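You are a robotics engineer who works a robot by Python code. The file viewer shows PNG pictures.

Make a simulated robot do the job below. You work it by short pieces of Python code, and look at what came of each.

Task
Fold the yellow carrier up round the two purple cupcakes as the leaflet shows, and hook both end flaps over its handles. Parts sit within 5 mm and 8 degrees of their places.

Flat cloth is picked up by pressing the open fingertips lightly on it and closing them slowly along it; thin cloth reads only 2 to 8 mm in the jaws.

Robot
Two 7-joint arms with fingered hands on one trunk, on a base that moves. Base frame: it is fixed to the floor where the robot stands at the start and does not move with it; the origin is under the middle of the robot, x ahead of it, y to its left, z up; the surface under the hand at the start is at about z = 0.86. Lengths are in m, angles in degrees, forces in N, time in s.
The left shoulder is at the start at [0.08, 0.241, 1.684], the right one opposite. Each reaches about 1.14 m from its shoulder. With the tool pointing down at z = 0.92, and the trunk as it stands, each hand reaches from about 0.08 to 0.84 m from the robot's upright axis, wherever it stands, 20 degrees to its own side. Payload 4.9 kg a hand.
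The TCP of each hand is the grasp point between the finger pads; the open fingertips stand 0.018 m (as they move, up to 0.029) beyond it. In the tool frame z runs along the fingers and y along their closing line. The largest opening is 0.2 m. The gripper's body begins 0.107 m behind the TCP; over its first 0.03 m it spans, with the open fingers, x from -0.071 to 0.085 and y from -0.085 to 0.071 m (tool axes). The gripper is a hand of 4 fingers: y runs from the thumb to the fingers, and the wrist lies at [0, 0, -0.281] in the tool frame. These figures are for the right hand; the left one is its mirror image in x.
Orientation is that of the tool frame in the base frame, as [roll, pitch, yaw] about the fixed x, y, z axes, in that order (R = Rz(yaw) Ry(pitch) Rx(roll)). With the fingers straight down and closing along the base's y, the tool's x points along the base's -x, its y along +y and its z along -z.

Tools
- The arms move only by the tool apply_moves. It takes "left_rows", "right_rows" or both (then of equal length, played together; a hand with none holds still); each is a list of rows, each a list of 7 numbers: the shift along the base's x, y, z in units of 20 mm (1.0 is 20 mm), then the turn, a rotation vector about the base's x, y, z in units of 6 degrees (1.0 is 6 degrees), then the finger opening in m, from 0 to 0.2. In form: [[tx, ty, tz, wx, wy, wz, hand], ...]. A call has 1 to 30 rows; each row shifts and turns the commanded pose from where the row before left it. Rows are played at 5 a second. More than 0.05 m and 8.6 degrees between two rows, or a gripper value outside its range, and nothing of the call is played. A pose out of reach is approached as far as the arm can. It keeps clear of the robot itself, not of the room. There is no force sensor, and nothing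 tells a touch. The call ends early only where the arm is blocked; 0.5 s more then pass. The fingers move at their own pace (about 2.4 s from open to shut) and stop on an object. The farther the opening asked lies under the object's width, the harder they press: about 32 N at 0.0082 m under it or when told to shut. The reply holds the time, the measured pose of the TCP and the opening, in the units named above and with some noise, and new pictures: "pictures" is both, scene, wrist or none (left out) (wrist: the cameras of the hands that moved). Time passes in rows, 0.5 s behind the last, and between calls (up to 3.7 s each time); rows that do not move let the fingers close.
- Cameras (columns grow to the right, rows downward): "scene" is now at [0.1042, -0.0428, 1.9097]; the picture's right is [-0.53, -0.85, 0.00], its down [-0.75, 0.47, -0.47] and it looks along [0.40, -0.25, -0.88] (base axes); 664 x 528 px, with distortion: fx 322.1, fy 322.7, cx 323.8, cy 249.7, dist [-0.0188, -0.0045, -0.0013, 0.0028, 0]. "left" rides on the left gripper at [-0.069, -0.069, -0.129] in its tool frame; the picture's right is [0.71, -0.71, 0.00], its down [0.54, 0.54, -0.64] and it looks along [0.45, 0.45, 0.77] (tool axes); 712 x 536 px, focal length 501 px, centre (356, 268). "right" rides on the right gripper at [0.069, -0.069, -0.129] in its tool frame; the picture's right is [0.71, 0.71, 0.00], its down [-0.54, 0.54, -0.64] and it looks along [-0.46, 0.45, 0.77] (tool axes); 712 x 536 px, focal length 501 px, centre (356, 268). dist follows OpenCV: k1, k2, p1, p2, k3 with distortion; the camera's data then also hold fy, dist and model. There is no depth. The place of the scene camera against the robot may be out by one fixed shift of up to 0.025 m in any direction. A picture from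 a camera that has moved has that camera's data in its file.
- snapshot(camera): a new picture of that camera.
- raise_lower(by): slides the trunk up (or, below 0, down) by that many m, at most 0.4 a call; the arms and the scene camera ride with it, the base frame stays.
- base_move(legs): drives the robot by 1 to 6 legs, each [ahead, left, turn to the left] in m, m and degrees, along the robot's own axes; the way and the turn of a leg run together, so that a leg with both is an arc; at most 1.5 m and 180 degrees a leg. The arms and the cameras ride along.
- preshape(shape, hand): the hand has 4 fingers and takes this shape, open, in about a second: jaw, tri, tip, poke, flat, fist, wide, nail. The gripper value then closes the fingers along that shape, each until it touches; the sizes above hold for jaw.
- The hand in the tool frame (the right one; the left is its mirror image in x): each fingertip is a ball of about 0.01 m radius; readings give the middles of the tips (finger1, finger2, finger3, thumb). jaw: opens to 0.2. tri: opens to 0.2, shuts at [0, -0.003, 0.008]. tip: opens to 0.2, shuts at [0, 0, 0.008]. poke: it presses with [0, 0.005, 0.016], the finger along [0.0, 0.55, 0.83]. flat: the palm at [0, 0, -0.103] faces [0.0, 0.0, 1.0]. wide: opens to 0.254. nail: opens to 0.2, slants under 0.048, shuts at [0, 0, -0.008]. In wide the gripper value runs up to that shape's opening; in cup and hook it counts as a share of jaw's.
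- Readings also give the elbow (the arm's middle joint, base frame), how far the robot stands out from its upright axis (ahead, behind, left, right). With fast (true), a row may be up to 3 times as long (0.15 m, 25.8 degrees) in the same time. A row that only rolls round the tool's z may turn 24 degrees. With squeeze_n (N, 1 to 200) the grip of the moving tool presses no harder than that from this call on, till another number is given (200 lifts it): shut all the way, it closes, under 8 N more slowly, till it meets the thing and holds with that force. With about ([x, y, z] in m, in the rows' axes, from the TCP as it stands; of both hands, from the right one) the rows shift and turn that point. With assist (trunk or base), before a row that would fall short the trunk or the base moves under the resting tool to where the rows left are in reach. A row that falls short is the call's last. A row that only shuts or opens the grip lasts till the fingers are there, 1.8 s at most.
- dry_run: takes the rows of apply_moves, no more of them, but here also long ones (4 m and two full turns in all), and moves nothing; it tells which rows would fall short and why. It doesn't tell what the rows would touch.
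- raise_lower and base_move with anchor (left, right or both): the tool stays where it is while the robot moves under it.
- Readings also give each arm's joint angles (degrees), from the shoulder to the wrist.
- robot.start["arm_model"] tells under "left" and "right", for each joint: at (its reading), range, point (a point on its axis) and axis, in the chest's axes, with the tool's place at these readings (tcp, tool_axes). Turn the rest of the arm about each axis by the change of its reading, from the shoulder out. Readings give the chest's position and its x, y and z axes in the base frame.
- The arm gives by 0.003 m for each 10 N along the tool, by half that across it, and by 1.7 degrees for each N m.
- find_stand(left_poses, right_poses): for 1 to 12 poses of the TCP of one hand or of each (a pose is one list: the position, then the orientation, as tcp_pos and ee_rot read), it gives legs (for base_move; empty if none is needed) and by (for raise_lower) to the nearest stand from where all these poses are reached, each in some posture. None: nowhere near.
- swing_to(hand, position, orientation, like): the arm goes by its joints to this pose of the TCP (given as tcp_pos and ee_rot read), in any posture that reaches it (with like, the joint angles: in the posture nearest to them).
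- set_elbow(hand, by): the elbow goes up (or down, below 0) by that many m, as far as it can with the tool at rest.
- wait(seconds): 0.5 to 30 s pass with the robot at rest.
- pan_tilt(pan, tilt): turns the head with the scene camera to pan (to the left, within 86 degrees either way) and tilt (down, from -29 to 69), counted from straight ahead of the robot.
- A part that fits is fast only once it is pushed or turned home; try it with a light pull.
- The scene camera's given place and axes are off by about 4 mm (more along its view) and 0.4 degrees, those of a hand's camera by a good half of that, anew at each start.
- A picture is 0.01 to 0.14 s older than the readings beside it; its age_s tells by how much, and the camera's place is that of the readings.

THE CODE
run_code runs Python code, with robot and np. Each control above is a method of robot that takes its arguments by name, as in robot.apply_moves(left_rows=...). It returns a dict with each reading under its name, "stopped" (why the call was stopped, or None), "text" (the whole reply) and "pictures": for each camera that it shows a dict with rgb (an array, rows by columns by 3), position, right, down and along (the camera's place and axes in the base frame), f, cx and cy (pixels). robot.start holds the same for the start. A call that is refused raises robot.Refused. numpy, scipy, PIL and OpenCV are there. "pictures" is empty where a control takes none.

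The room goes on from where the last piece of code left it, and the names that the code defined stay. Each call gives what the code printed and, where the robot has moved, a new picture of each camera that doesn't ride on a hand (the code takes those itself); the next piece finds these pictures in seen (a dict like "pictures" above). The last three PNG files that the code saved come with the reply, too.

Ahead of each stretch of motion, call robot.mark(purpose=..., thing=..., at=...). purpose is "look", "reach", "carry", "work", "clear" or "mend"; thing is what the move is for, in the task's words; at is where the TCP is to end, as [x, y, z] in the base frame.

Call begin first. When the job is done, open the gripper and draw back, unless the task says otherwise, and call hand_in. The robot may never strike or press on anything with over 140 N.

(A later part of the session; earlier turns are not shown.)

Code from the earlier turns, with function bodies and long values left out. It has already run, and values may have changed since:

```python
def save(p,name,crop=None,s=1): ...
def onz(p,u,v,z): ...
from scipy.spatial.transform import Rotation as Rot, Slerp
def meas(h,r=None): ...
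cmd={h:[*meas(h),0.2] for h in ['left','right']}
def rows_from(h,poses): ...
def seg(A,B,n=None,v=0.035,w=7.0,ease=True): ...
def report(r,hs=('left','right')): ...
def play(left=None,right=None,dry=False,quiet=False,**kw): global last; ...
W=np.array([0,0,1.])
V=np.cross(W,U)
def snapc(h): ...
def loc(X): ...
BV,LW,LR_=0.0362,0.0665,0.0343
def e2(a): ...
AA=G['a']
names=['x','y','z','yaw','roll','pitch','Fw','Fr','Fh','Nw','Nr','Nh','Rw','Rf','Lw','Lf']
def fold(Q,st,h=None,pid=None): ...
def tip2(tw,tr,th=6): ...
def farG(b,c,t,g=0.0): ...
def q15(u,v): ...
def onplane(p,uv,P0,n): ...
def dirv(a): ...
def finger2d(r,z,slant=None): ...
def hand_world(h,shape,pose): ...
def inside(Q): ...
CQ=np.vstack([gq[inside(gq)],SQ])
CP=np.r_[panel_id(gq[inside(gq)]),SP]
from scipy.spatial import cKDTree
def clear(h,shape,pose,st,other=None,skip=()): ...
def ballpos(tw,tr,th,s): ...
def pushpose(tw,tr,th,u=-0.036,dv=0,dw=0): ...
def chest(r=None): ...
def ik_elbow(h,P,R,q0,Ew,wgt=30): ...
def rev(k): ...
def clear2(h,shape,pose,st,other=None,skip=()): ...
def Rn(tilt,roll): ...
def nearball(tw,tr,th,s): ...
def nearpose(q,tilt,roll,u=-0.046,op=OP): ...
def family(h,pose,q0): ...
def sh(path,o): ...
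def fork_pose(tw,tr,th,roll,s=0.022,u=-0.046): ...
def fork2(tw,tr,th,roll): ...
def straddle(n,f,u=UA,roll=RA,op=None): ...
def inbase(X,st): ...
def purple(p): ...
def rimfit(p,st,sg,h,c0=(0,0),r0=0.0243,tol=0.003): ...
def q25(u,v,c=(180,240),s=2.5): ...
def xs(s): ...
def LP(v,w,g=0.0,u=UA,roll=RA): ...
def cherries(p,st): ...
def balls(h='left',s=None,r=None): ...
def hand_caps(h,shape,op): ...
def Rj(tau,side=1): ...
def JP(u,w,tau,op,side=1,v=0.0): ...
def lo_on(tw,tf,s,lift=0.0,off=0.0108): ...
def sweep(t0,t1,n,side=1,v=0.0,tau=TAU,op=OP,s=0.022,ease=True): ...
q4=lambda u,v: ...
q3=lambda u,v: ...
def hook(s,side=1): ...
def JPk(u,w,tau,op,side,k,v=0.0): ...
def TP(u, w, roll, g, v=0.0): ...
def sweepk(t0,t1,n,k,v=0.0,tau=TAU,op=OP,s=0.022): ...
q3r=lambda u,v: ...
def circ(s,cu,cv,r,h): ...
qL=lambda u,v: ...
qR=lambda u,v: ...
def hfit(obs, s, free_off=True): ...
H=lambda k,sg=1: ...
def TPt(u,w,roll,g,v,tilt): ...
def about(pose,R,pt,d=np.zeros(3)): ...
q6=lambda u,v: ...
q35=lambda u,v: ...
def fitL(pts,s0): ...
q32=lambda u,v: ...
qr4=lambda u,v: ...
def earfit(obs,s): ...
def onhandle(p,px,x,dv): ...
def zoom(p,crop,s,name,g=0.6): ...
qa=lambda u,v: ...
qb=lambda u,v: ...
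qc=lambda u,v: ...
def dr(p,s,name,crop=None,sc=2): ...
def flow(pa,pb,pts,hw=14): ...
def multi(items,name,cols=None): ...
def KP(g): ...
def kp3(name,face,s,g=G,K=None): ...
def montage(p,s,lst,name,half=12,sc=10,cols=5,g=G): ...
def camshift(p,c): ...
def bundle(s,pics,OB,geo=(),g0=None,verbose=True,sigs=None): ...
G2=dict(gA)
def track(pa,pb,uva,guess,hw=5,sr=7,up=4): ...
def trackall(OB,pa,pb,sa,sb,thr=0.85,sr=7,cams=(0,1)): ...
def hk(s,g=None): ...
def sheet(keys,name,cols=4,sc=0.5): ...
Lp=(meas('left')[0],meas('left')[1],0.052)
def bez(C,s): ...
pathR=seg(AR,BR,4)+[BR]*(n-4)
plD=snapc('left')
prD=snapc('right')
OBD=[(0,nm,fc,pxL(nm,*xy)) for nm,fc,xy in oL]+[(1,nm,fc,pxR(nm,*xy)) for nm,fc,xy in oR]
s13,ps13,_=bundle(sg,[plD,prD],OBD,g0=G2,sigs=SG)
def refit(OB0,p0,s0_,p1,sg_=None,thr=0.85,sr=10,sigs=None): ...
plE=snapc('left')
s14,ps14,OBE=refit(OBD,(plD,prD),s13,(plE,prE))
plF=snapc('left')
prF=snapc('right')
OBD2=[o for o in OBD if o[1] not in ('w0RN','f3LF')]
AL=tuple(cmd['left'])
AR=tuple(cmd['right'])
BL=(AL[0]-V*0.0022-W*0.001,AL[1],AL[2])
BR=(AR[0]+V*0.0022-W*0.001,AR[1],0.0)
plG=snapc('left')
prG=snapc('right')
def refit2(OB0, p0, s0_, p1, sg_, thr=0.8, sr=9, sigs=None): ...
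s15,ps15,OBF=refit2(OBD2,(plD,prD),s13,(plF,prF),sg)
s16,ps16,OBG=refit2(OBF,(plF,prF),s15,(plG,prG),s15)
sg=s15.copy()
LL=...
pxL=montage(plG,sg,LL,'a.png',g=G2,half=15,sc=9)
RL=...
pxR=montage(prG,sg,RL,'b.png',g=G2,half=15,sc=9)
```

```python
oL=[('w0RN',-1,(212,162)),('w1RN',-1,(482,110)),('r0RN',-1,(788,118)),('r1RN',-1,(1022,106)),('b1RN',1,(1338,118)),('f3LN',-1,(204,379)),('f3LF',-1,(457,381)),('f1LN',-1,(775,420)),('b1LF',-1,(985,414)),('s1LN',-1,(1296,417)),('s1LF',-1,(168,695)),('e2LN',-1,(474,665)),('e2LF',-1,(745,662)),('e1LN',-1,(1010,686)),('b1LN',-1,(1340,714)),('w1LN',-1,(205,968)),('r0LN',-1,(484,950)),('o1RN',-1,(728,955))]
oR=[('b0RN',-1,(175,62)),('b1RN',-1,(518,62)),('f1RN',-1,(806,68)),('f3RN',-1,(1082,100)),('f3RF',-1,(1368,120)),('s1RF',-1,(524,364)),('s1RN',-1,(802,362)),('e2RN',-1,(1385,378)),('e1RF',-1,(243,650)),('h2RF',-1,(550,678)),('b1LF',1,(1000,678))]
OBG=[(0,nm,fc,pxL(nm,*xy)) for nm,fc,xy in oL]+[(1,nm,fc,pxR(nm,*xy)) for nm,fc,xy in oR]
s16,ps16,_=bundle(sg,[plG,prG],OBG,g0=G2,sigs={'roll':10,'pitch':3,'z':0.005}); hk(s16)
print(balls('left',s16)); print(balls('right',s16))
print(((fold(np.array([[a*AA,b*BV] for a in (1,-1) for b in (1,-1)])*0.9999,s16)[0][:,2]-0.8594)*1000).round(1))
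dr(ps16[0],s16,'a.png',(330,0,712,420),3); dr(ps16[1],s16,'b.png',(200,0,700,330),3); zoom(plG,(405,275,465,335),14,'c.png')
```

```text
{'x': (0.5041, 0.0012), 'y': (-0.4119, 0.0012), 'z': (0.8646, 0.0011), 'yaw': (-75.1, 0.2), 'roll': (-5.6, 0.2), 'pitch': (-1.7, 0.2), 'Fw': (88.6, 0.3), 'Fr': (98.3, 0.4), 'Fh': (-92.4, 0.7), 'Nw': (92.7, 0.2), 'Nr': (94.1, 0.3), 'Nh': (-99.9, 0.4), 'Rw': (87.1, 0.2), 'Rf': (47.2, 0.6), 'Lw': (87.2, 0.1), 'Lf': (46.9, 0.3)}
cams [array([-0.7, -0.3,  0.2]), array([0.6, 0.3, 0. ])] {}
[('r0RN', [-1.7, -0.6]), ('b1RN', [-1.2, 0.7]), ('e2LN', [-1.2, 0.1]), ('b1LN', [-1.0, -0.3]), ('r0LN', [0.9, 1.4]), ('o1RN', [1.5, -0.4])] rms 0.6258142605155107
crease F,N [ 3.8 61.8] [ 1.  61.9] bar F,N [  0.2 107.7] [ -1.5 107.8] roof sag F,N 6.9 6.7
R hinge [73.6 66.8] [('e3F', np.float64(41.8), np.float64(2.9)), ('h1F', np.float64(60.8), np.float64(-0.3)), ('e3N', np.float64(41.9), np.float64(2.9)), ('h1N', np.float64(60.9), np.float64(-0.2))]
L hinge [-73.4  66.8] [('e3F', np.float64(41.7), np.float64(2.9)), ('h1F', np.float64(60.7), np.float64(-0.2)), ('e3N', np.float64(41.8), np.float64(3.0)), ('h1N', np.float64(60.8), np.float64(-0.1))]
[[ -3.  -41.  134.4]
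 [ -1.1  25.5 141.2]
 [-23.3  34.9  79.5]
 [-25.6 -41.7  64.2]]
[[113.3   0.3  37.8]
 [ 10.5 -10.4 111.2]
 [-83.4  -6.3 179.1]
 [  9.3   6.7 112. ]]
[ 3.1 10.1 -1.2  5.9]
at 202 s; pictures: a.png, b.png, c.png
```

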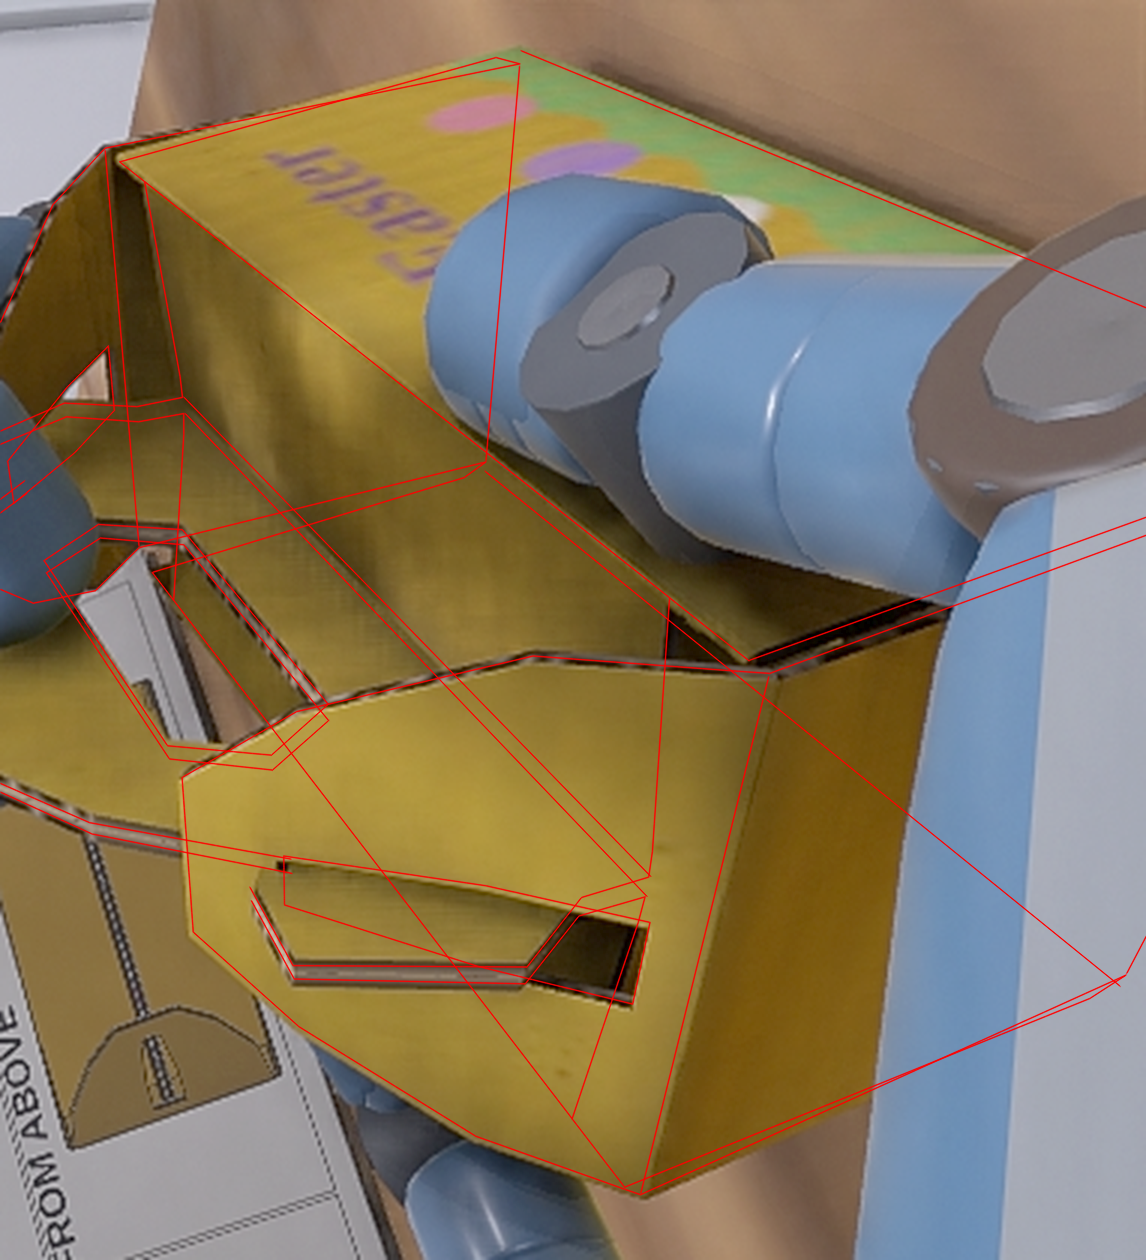

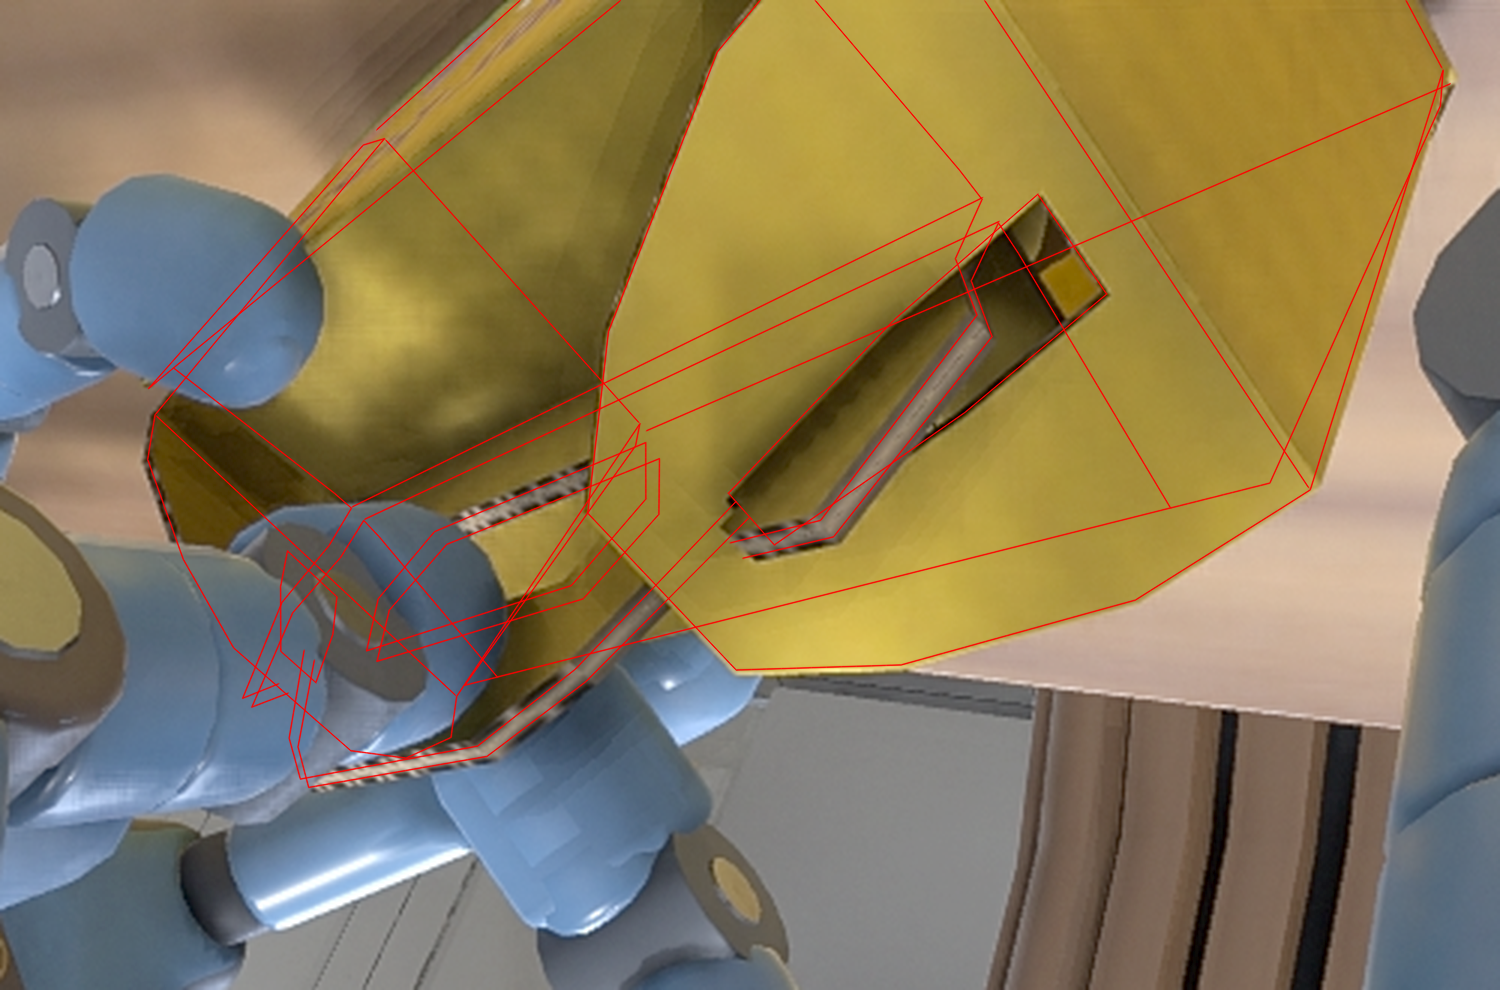

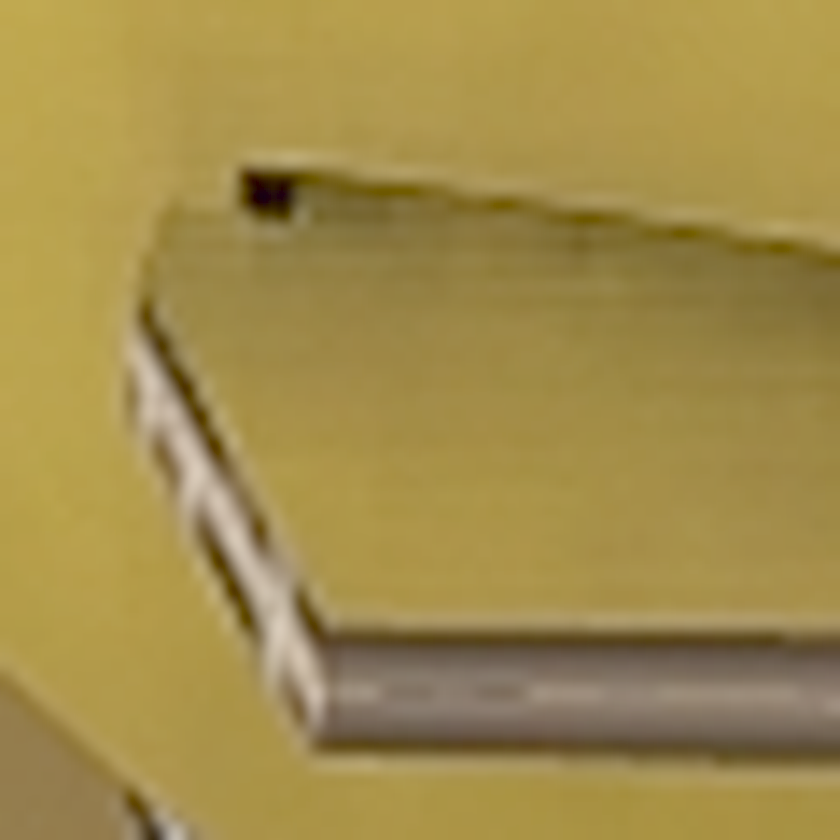

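```python
AL=tuple(cmd['left'])
lo=loc(AL[0]+AL[1][:,2]*0.008+Rj(72,-1)[1]*(0.054/np.sqrt(2))); print(lo)
Cw=fold(CQ,s16,0,CP)[0]; TF=cKDTree(Cw[np.isin(CP,[9,10])])
n=10; pathL=[]
for i in range(1,n+1):
    s=i/n; s=0.6*s+0.4*(3*s*s-2*s**3)
    q=bez([(-lo[0],lo[2]),(0.026,0.104),(0.040,0.120),(0.075,0.112),(0.092,0.095)],s)
    pathL.append(JPk(q[0],q[1],72,min(0.100,0.088+0.004*i),-1,3,lo[1]))
Rq=(meas('right')[0],meas('right')[1],0.0)
for p in pathL:
    X,rad,idn=hand_world('left','jaw',p); d=TF.query(X)[0]-rad-0.00075; c=clear2('left','jaw',p,s16,('right','tipc',Rq))
    print((inbase(X[np.isin(idn,[23,33])],s16)*1000).round(0).tolist(),'flap',round(d.min()*1000),c['card'],c['hand'])
print(robot.dry_run(left_rows=rows_from('left',pathL))['text'])
```

```text
[-0.026   0.0001  0.071 ]
[[-26.0, 39.0, 80.0], [-27.0, -40.0, 73.0]] flap 7 (-1, 33, 'Nroof') (10, 3, 11)
[[-28.0, 39.0, 90.0], [-29.0, -43.0, 82.0]] flap 9 (8, 33, 'Nroof') (17, 3, 11)
[[-32.0, 40.0, 99.0], [-33.0, -45.0, 91.0]] flap 12 (12, 22, 'Lflap') (26, 3, 11)
[[-38.0, 39.0, 106.0], [-39.0, -45.0, 98.0]] flap 12 (12, 23, 'Lflap') (28, 11, 21)
[[-47.0, 39.0, 111.0], [-48.0, -46.0, 102.0]] flap 13 (13, 23, 'Lflap') (26, 12, 21)
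[[-57.0, 39.0, 112.0], [-58.0, -46.0, 104.0]] flap 14 (14, 33, 'Lflap') (24, 12, 21)
[[-68.0, 39.0, 110.0], [-69.0, -45.0, 102.0]] flap 16 (16, 33, 'Lflap') (22, 12, 21)
[[-78.0, 40.0, 107.0], [-79.0, -45.0, 98.0]] flap 18 (18, 33, 'Lflap') (21, 13, 21)
[[-86.0, 40.0, 102.0], [-87.0, -44.0, 94.0]] flap 19 (19, 33, 'Lflap') (21, 13, 21)
[[-91.0, 41.0, 98.0], [-93.0, -44.0, 90.0]] flap 20 (20, 33, 'Lflap') (22, 13, 22)
every row is in reach
left fingertips at the last pose, as now bent (base frame): [[0.459, -0.347, 1.029], [0.524, -0.331, 1.029], [0.521, -0.311, 0.966], [0.446, -0.328, 0.957]]
at 202 s; pictures: scene
```

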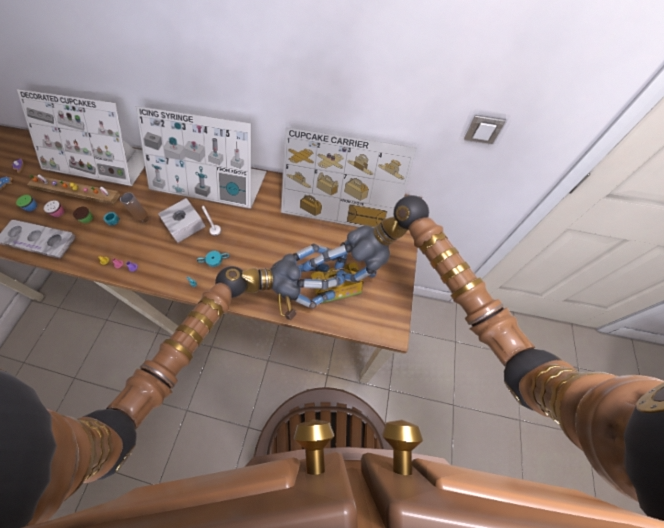

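```python
pre=[JPk(0.026,0.074,72,0.092,-1,3,-0.001),JPk(0.0262,0.078,72,0.096,-1,3,-0.0015)]
pathL2=pre+[(p[0]-V*0.0015,p[1],0.100) for p in [JPk(*bez([(-lo[0],0.078),(0.026,0.104),(0.040,0.120),(0.075,0.112),(0.094,0.092)],0.6*s+0.4*(3*s*s-2*s**3)),72,0.100,-1,3,0.0) for s in np.arange(1,10)/9]]
robot.mark(purpose='mend',thing='yellow carrier',at=[float(x) for x in pathL2[-1][0]])
r=play(left=pathL2); report(r,['right'])
plH=snapc('left'); prH=snapc('right')
o=[]
for i,nm,fc,uv in OBG:
    if i==1:
        q,sc=track(prG,prH,uv,uv,sr=22)
        if sc>0.85: o.append((i,nm,fc,q))
print([a[1] for a in o])
s17,ps17,_=bundle(s16,[plH,prH],o,g0=G2,sigs={'roll':10,'pitch':3,'z':0.005,**{k:0.3 for k in names[6:]}})
dr(plH,s17,'a.png',None,2); dr(ps17[1],s17,'b.png',(200,0,700,330),2)
```

```text
left tcp [ 0.4864 -0.3205  0.9959] err mm [0.3 1.8 1. ] rot err [-0.2  0.2  0.1] grip 0.0994 q [-75.1, -29.1, 53.1, 94.7, 100.4, -53.5, -47.8]
right tcp [ 0.514  -0.4192  0.9802] err mm [-2.3  0.5 -0.3] rot err [-0.2  0.4  0.1] grip 0.0104 q [63.0, 23.6, -89.2, 96.5, 57.2, -86.6, -163.5]
['b0RN', 'b1RN', 'f1RN', 's1RF', 's1RN', 'e2RN', 'e1RF', 'h2RF', 'b1LF']
{'x': (0.4999, 0.0018), 'y': (-0.4125, 0.0018), 'z': (0.8646, 0.0016), 'yaw': (-78.0, 0.3), 'roll': (-7.1, 0.3), 'pitch': (-1.9, 0.3), 'Fw': (88.6, 0.2), 'Fr': (98.1, 0.2), 'Fh': (-92.3, 0.3), 'Nw': (92.6, 0.2), 'Nr': (94.2, 0.3), 'Nh': (-100.0, 0.3), 'Rw': (86.8, 0.1), 'Rf': (47.1, 0.3), 'Lw': (87.4, 0.3), 'Lf': (46.9, 0.3)}
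cams [array([ 0., -0.,  0.]), array([0.1, 0. , 0. ])] {}
[('s1RF', [1.3, 0.0]), ('b1LF', [-0.2, 1.4])] rms 0.6328452728741665
crease F,N [ 3.9 61.9] [ 1.  61.8] bar F,N [  0.3 107.8] [ -1.6 107.8] roof sag F,N 6.7 6.8
at 204 s; pictures: scene, a.png, b.png
```

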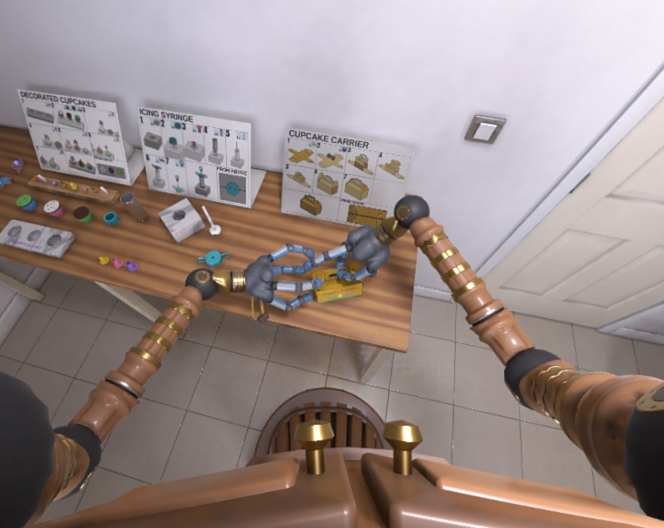

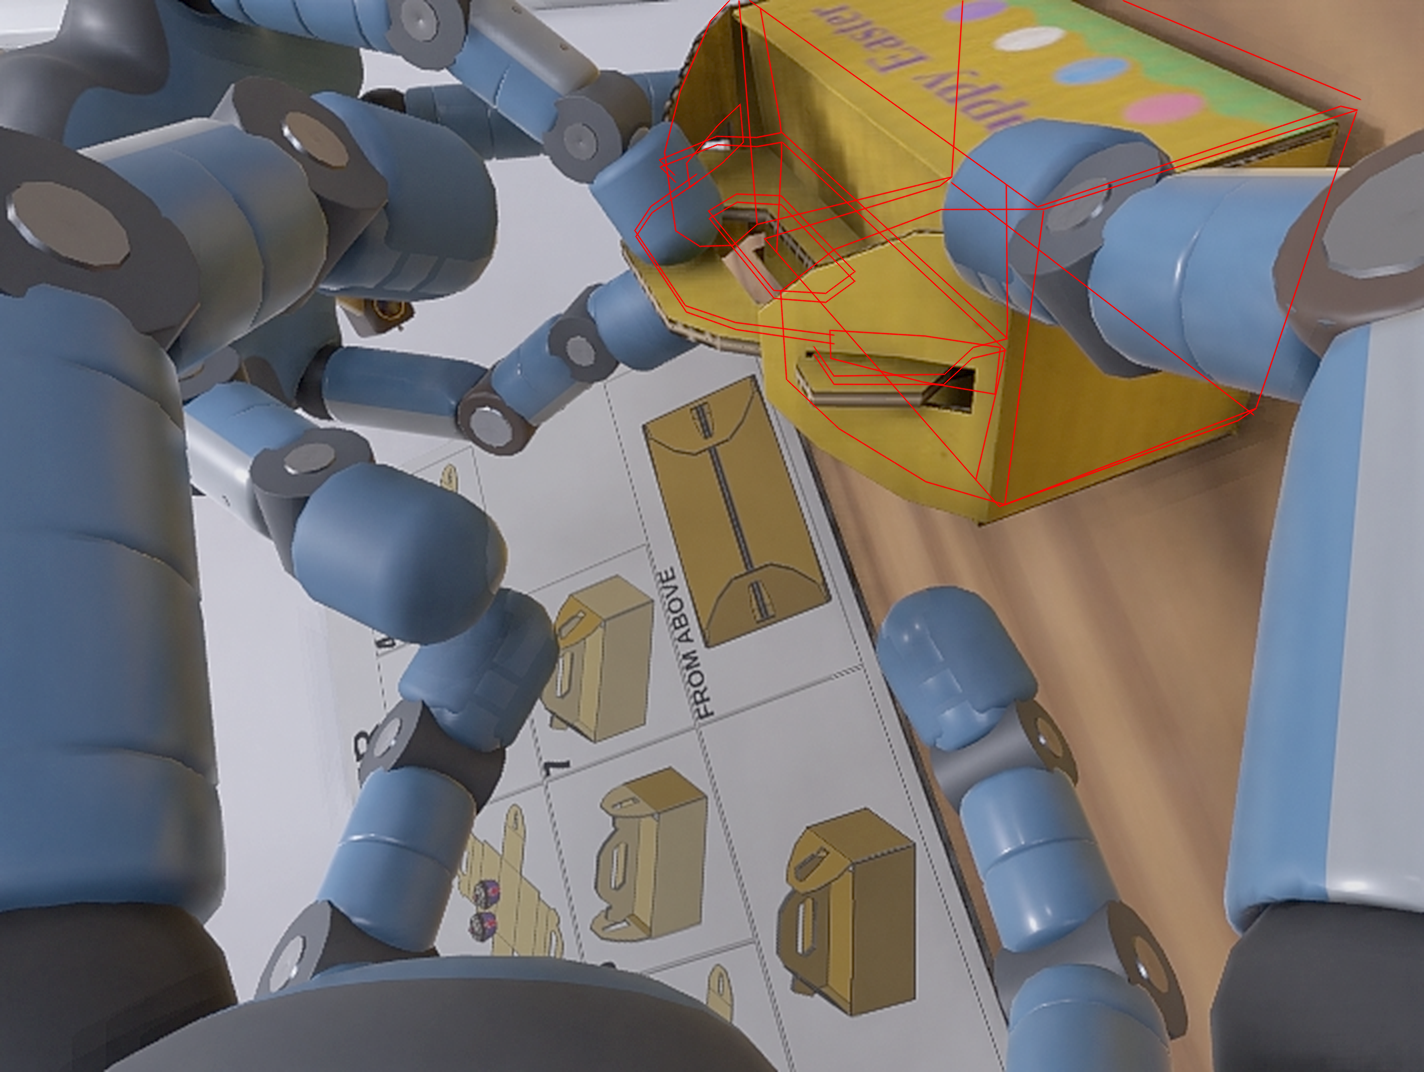

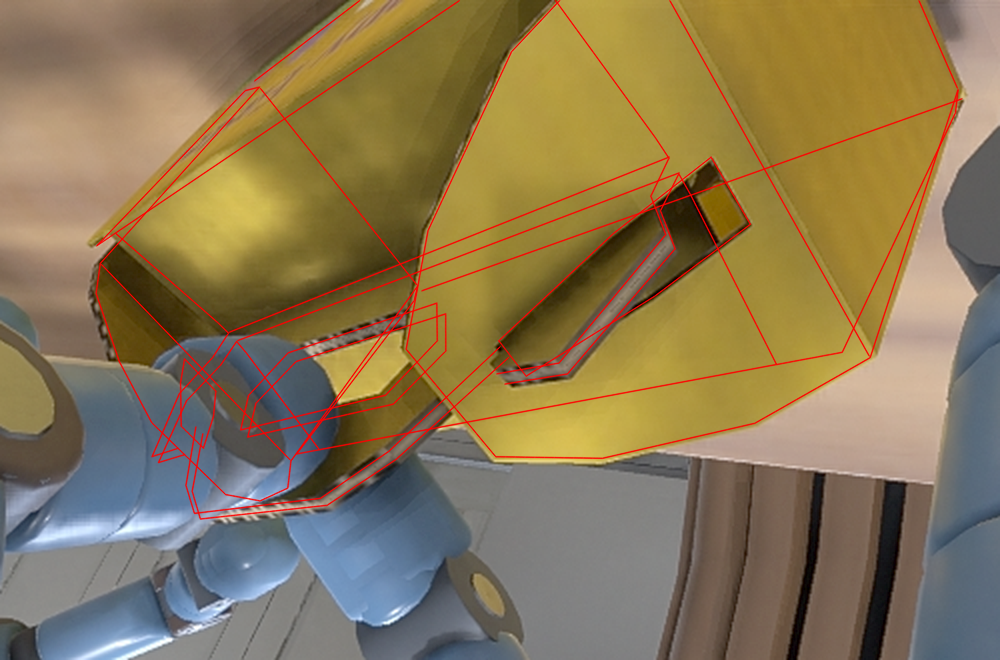

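```python
q2=lambda x,y:np.array([x,y])/2-0.25
o2=o+[(0,'w0LN',-1,q2(1337,124)),(0,'f3LN',-1,q2(761,312)),(0,'f3LF',-1,q2(768,397)),(0,'b1LF',-1,q2(988,522)),(0,'s1LN',-1,q2(975,369)),(0,'s1LF',-1,q2(970,412)),(0,'e2LN',-1,q2(812,392))]
s17,ps17,_=bundle(s16,[plH,prH],o2,g0=G2,sigs={'roll':10,'pitch':3,'z':0.005,**{k:0.3 for k in names[6:]}})
cn=fold(np.array([[a*AA,b*BV] for a in (1,-1) for b in (1,-1)])*0.9999,s17)[0]; print(((cn[:,2]-0.8594)*1000).round(1))
Rb=Rot.from_euler('ZXY',s17[3:6],degrees=True).as_matrix(); R0=Rot.from_euler('Z',s17[3],degrees=True).as_matrix()
Rl=R0@Rb.T; k=cn[:,2].argmin(); piv=cn[k]
AR=tuple(cmd['right']); BR=about(AR,Rl,piv,W*(0.8594-piv[2]-0.0003)); print((BR[0]-AR[0])*1000, np.degrees(Rot.from_matrix(Rl).as_rotvec()))
print('base centre after',piv+Rl@(s17[:3]-piv))
dr(ps17[0],s17,'a.png',(300,0,712,300),3)
# where the carrier lay at the start
p0=robot.start['pictures']['scene']; save(p0,'b.png')
print(robot.dry_run(right_rows=rows_from('right',seg(AR,BR,6)))['text'])
```

```text
{'x': (0.5019, 0.0015), 'y': (-0.4118, 0.0013), 'z': (0.8664, 0.0012), 'yaw': (-78.1, 0.3), 'roll': (-7.2, 0.3), 'pitch': (-1.6, 0.3), 'Fw': (88.6, 0.2), 'Fr': (98.1, 0.2), 'Fh': (-92.3, 0.3), 'Nw': (92.6, 0.2), 'Nr': (94.1, 0.3), 'Nh': (-100.0, 0.3), 'Rw': (86.9, 0.1), 'Rf': (47.1, 0.3), 'Lw': (87.7, 0.2), 'Lf': (46.9, 0.3)}
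cams [array([-1.9,  0.4, -1.1]), array([ 2. , -0.4,  0.9])] {}
[('s1RF', [1.3, -0.1]), ('b1LF', [-0.3, 1.5]), ('f3LN', [-0.2, -1.0]), ('b1LF', [-1.3, 0.1])] rms 0.6425019571434821
crease F,N [ 3.8 61.9] [ 1.  61.9] bar F,N [  0.2 107.8] [ -1.6 107.8] roof sag F,N 6.7 6.7
[ 3.6 12.6 -0.2  8.9]
[-14.0672  -6.1742  -6.1915] [ 2.9992 -6.7369 -0.0976]
base centre after [ 0.5013 -0.412   0.8599]
every row is in reach
right fingertips at the last pose, as now bent (base frame): [[0.533, -0.521, 0.898], [0.494, -0.424, 0.97], [0.471, -0.332, 1.037], [0.509, -0.419, 0.971]]
at 204 s; pictures: scene, a.png, b.png
```

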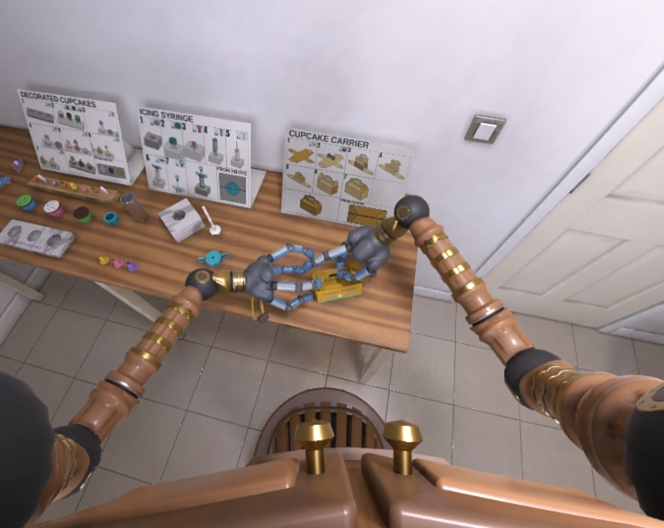

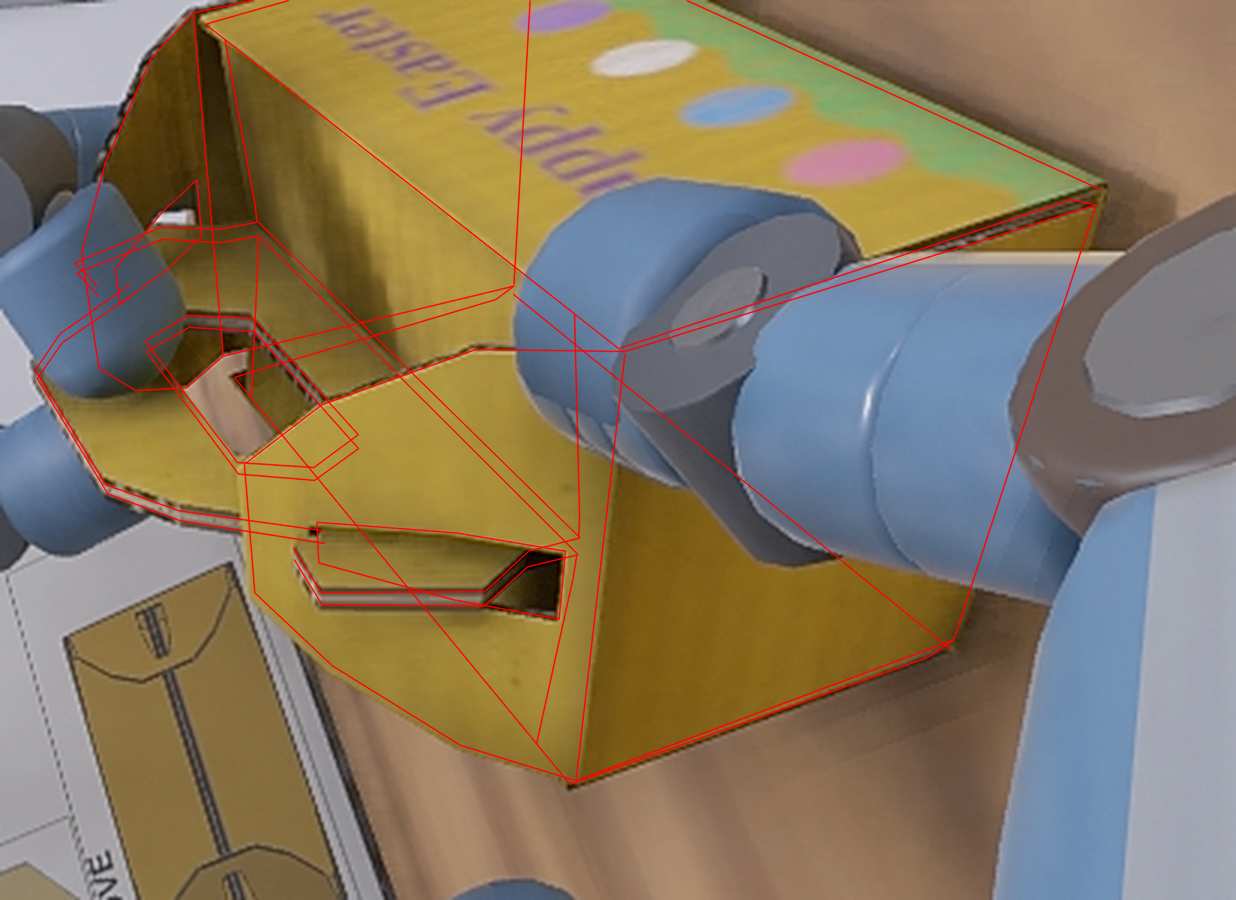

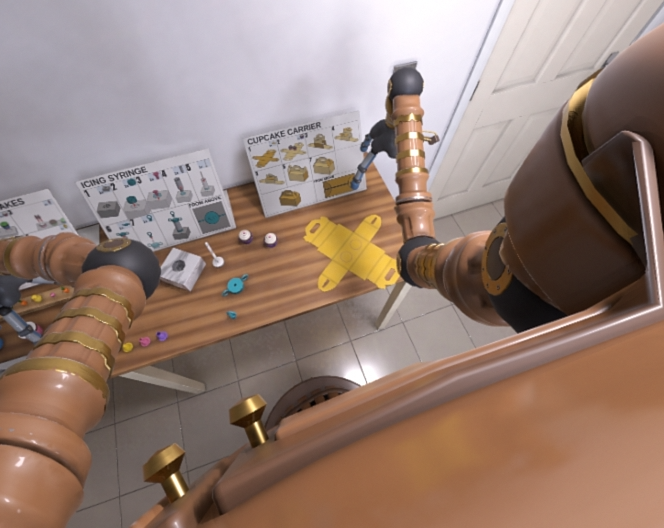

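```python
print('start place',onz(p0,(352,253),0.86))
pathR=[]
for i in range(1,8):
    s=i/7; s=0.6*s+0.4*(3*s*s-2*s**3)
    pathR.append(about(AR,Rot.from_rotvec(Rot.from_matrix(Rl).as_rotvec()*s).as_matrix(),piv,W*(-0.0006)*s))
Lp=(meas('left')[0],meas('left')[1],0.100)
print([clear2('right','tipc',p,s17,('left','jaw',Lp))['hand'] for p in pathR])
if min(clear2('right','tipc',p,s17,('left','jaw',Lp))['hand'][0] for p in pathR)>4:
    robot.mark(purpose='mend',thing='yellow carrier',at=[float(x) for x in pathR[-1][0]])
    r=play(right=pathR)
    plI=snapc('left'); prI=snapc('right')
    sg=s17.copy(); sg[:3]=piv+Rl@(s17[:3]-piv); sg[4:6]=0
    o=[]
    for i,nm,fc,uv in o2:
        if i==1:
            q,sc=track(prH,prI,uv,uv,sr=22)
            if sc>0.85: o.append((i,nm,fc,q))
    print([a[1] for a in o])
    s18,ps18,_=bundle(sg,[plI,prI],o,g0=G2,sigs={'roll':10,'pitch':3,'z':0.005,**{k:0.3 for k in names[6:]}})
    dr(plI,s18,'a.png',(300,0,712,300),3); dr(ps18[1],s18,'b.png',(200,0,700,330),2)
```

```text
Traceback (most recent call last):
  File "code187", line 1, in <module>
    print('start place',onz(p0,(352,253),0.86))
                        ~~~^^^^^^^^^^^^^^^^^^^
TypeError: onz() missing 1 required positional argument: 'z'
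at 204 s; pictures: none, as the robot has not moved
```

```python
print('start place',onz(p0,352,253,0.86))
pathR=[]
for i in range(1,8):
    s=i/7; s=0.6*s+0.4*(3*s*s-2*s**3)
    pathR.append(about(AR,Rot.from_rotvec(Rot.from_matrix(Rl).as_rotvec()*s).as_matrix(),piv,W*(-0.0006)*s))
Lp=(meas('left')[0],meas('left')[1],0.100)
hc=[clear2('right','tipc',p,s17,('left','jaw',Lp))['hand'] for p in pathR]; print(hc)
if min(h[0] for h in hc)>4:
    robot.mark(purpose='mend',thing='yellow carrier',at=[float(x) for x in pathR[-1][0]])
    r=play(right=pathR)
    plI=snapc('left'); prI=snapc('right')
    sg=s17.copy(); sg[:3]=piv+Rl@(s17[:3]-piv); sg[4:6]=0
    o=[]
    for i,nm,fc,uv in o2:
        if i==1:
            q,sc=track(prH,prI,uv,uv,sr=22)
            if sc>0.85: o.append((i,nm,fc,q))
    print([a[1] for a in o])
    s18,ps18,_=bundle(sg,[plI,prI],o,g0=G2,sigs={'roll':10,'pitch':3,'z':0.005,**{k:0.3 for k in names[6:]}})
    dr(plI,s18,'a.png',(300,0,712,300),3); dr(ps18[1],s18,'b.png',(200,0,700,330),2)
```

```text
start place [ 0.5135 -0.4229  0.86  ]
[(21, 22, 13), (24, 22, 3), (20, 22, 3), (16, 22, 3), (12, 22, 3), (8, 22, 3), (5, 22, 3)]
right tcp [ 0.5017 -0.4242  0.9735] err mm [-0.5  1.7 -0.3] rot err [-0.4  0.3 -0. ] grip 0.0104 q [75.6, 26.2, -103.6, 101.1, 58.3, -77.2, -166.6]
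['b0RN', 'b1RN', 'f1RN', 's1RF', 's1RN', 'e1RF', 'h2RF', 'b1LF']
{'x': (0.5005, 0.0019), 'y': (-0.4118, 0.0018), 'z': (0.8584, 0.0016), 'yaw': (-78.0, 0.3), 'roll': (0.3, 0.3), 'pitch': (-0.8, 0.3), 'Fw': (88.6, 0.2), 'Fr': (98.2, 0.3), 'Fh': (-92.3, 0.3), 'Nw': (92.6, 0.3), 'Nr': (94.1, 0.3), 'Nh': (-100.0, 0.3), 'Rw': (86.8, 0.2), 'Rf': (47.1, 0.3), 'Lw': (87.7, 0.3), 'Lf': (46.9, 0.3)}
cams [array([-0., -0.,  0.]), array([ 0. , -0. ,  0.1])] {}
[] rms 0.3894643641456311
crease F,N [ 3.7 61.8] [ 0.9 61.9] bar F,N [  0.1 107.7] [ -1.7 107.8] roof sag F,N 6.8 6.7
at 206 s; pictures: scene, a.png, b.png
```

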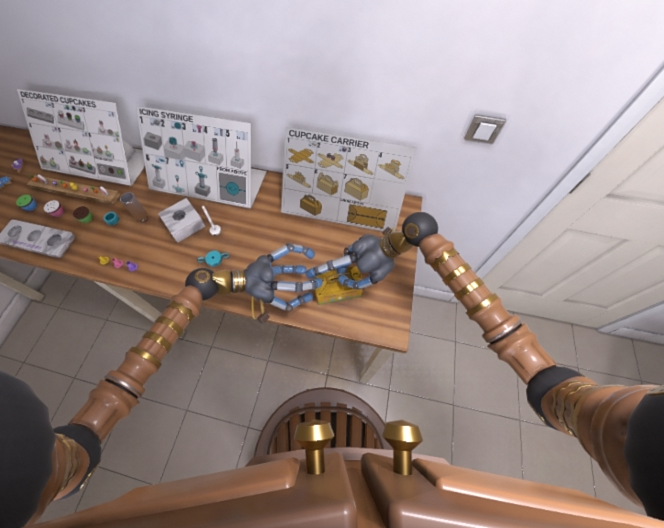

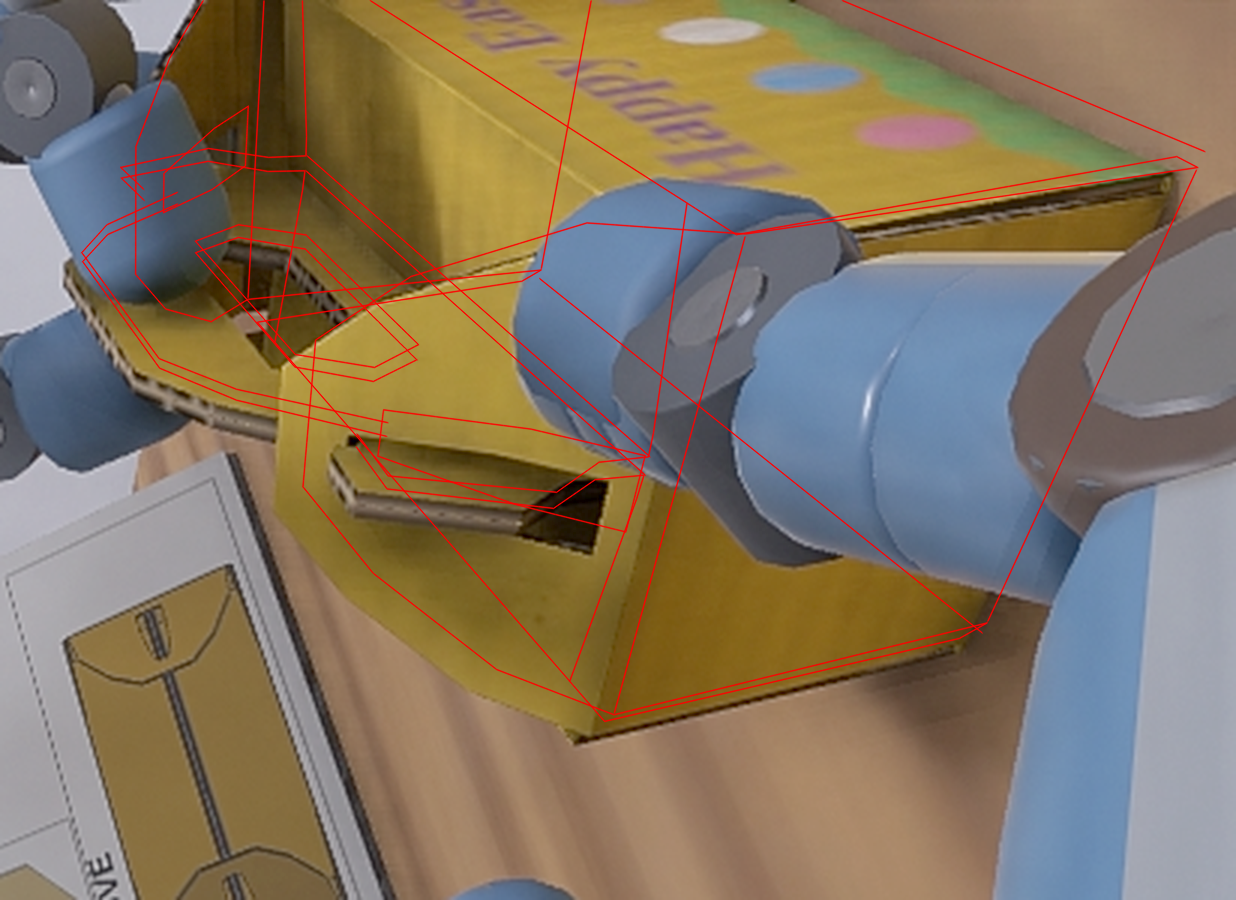

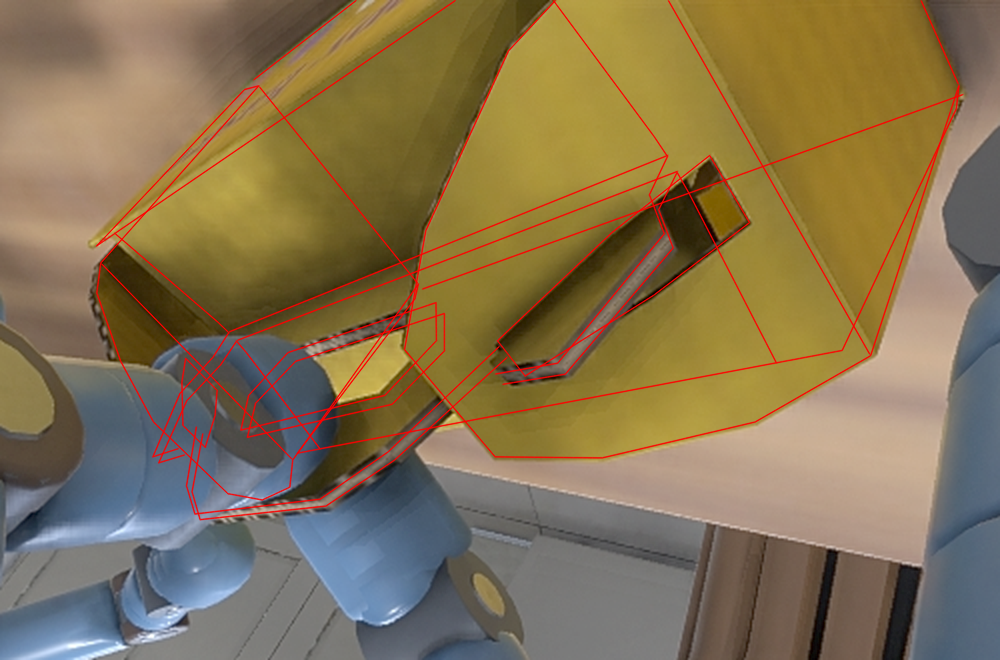

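```python
q3x=lambda x,y:(np.array([x,y])+0.5)/3-0.5+np.array([300,0])
oI=o+[(0,'w0LN',-1,q3x(1172,170)),(0,'f3LN',-1,q3x(282,368)),(0,'f3LF',-1,q3x(275,517)),(0,'b1LF',-1,q3x(592,736)),(0,'s1LN',-1,q3x(608,480)),(0,'s1LF',-1,q3x(593,554)),(0,'e2LN',-1,q3x(357,498)),(0,'r1RN',-1,q3x(287,166))]
s18,ps18,_=bundle(sg,[plI,prI],oI,g0=G2,sigs={'roll':10,'pitch':3,'z':0.005,**{k:1 for k in names[6:]}})
cn=fold(np.array([[a*AA,b*BV] for a in (1,-1) for b in (1,-1)])*0.9999,s18)[0]; print(((cn[:,2]-0.8594)*1000).round(1))
dr(ps18[0],s18,'a.png',(300,0,712,300),3); zoom(plI,(305,175,435,335),8,'b.png',g=0.8); zoom(plH,(375,395,475,515),10,'c.png',g=0.8)
```

```text
{'x': (0.5016, 0.0015), 'y': (-0.4115, 0.0013), 'z': (0.8604, 0.0012), 'yaw': (-78.2, 0.2), 'roll': (-0.1, 0.3), 'pitch': (-0.5, 0.2), 'Fw': (88.7, 0.3), 'Fr': (98.3, 0.5), 'Fh': (-92.3, 0.7), 'Nw': (92.2, 0.5), 'Nr': (94.7, 0.7), 'Nh': (-98.8, 0.9), 'Rw': (86.7, 0.2), 'Rf': (46.8, 0.9), 'Lw': (87.8, 0.4), 'Lf': (45.8, 0.6)}
cams [array([-1.8,  0.5, -1.2]), array([ 1.8, -0.5,  1.1])] {}
[('f3LF', [-0.6, -1.0]), ('s1LN', [0.8, 1.0])] rms 0.4864457325804266
crease F,N [ 3.6 61.7] [ 0.4 61.8] bar F,N [ -0.2 107.6] [ -1.1 107.8] roof sag F,N 7.1 6.9
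[ 0.8  1.  -0.5 -0.3]
at 206 s; pictures: a.png, b.png, c.png
```

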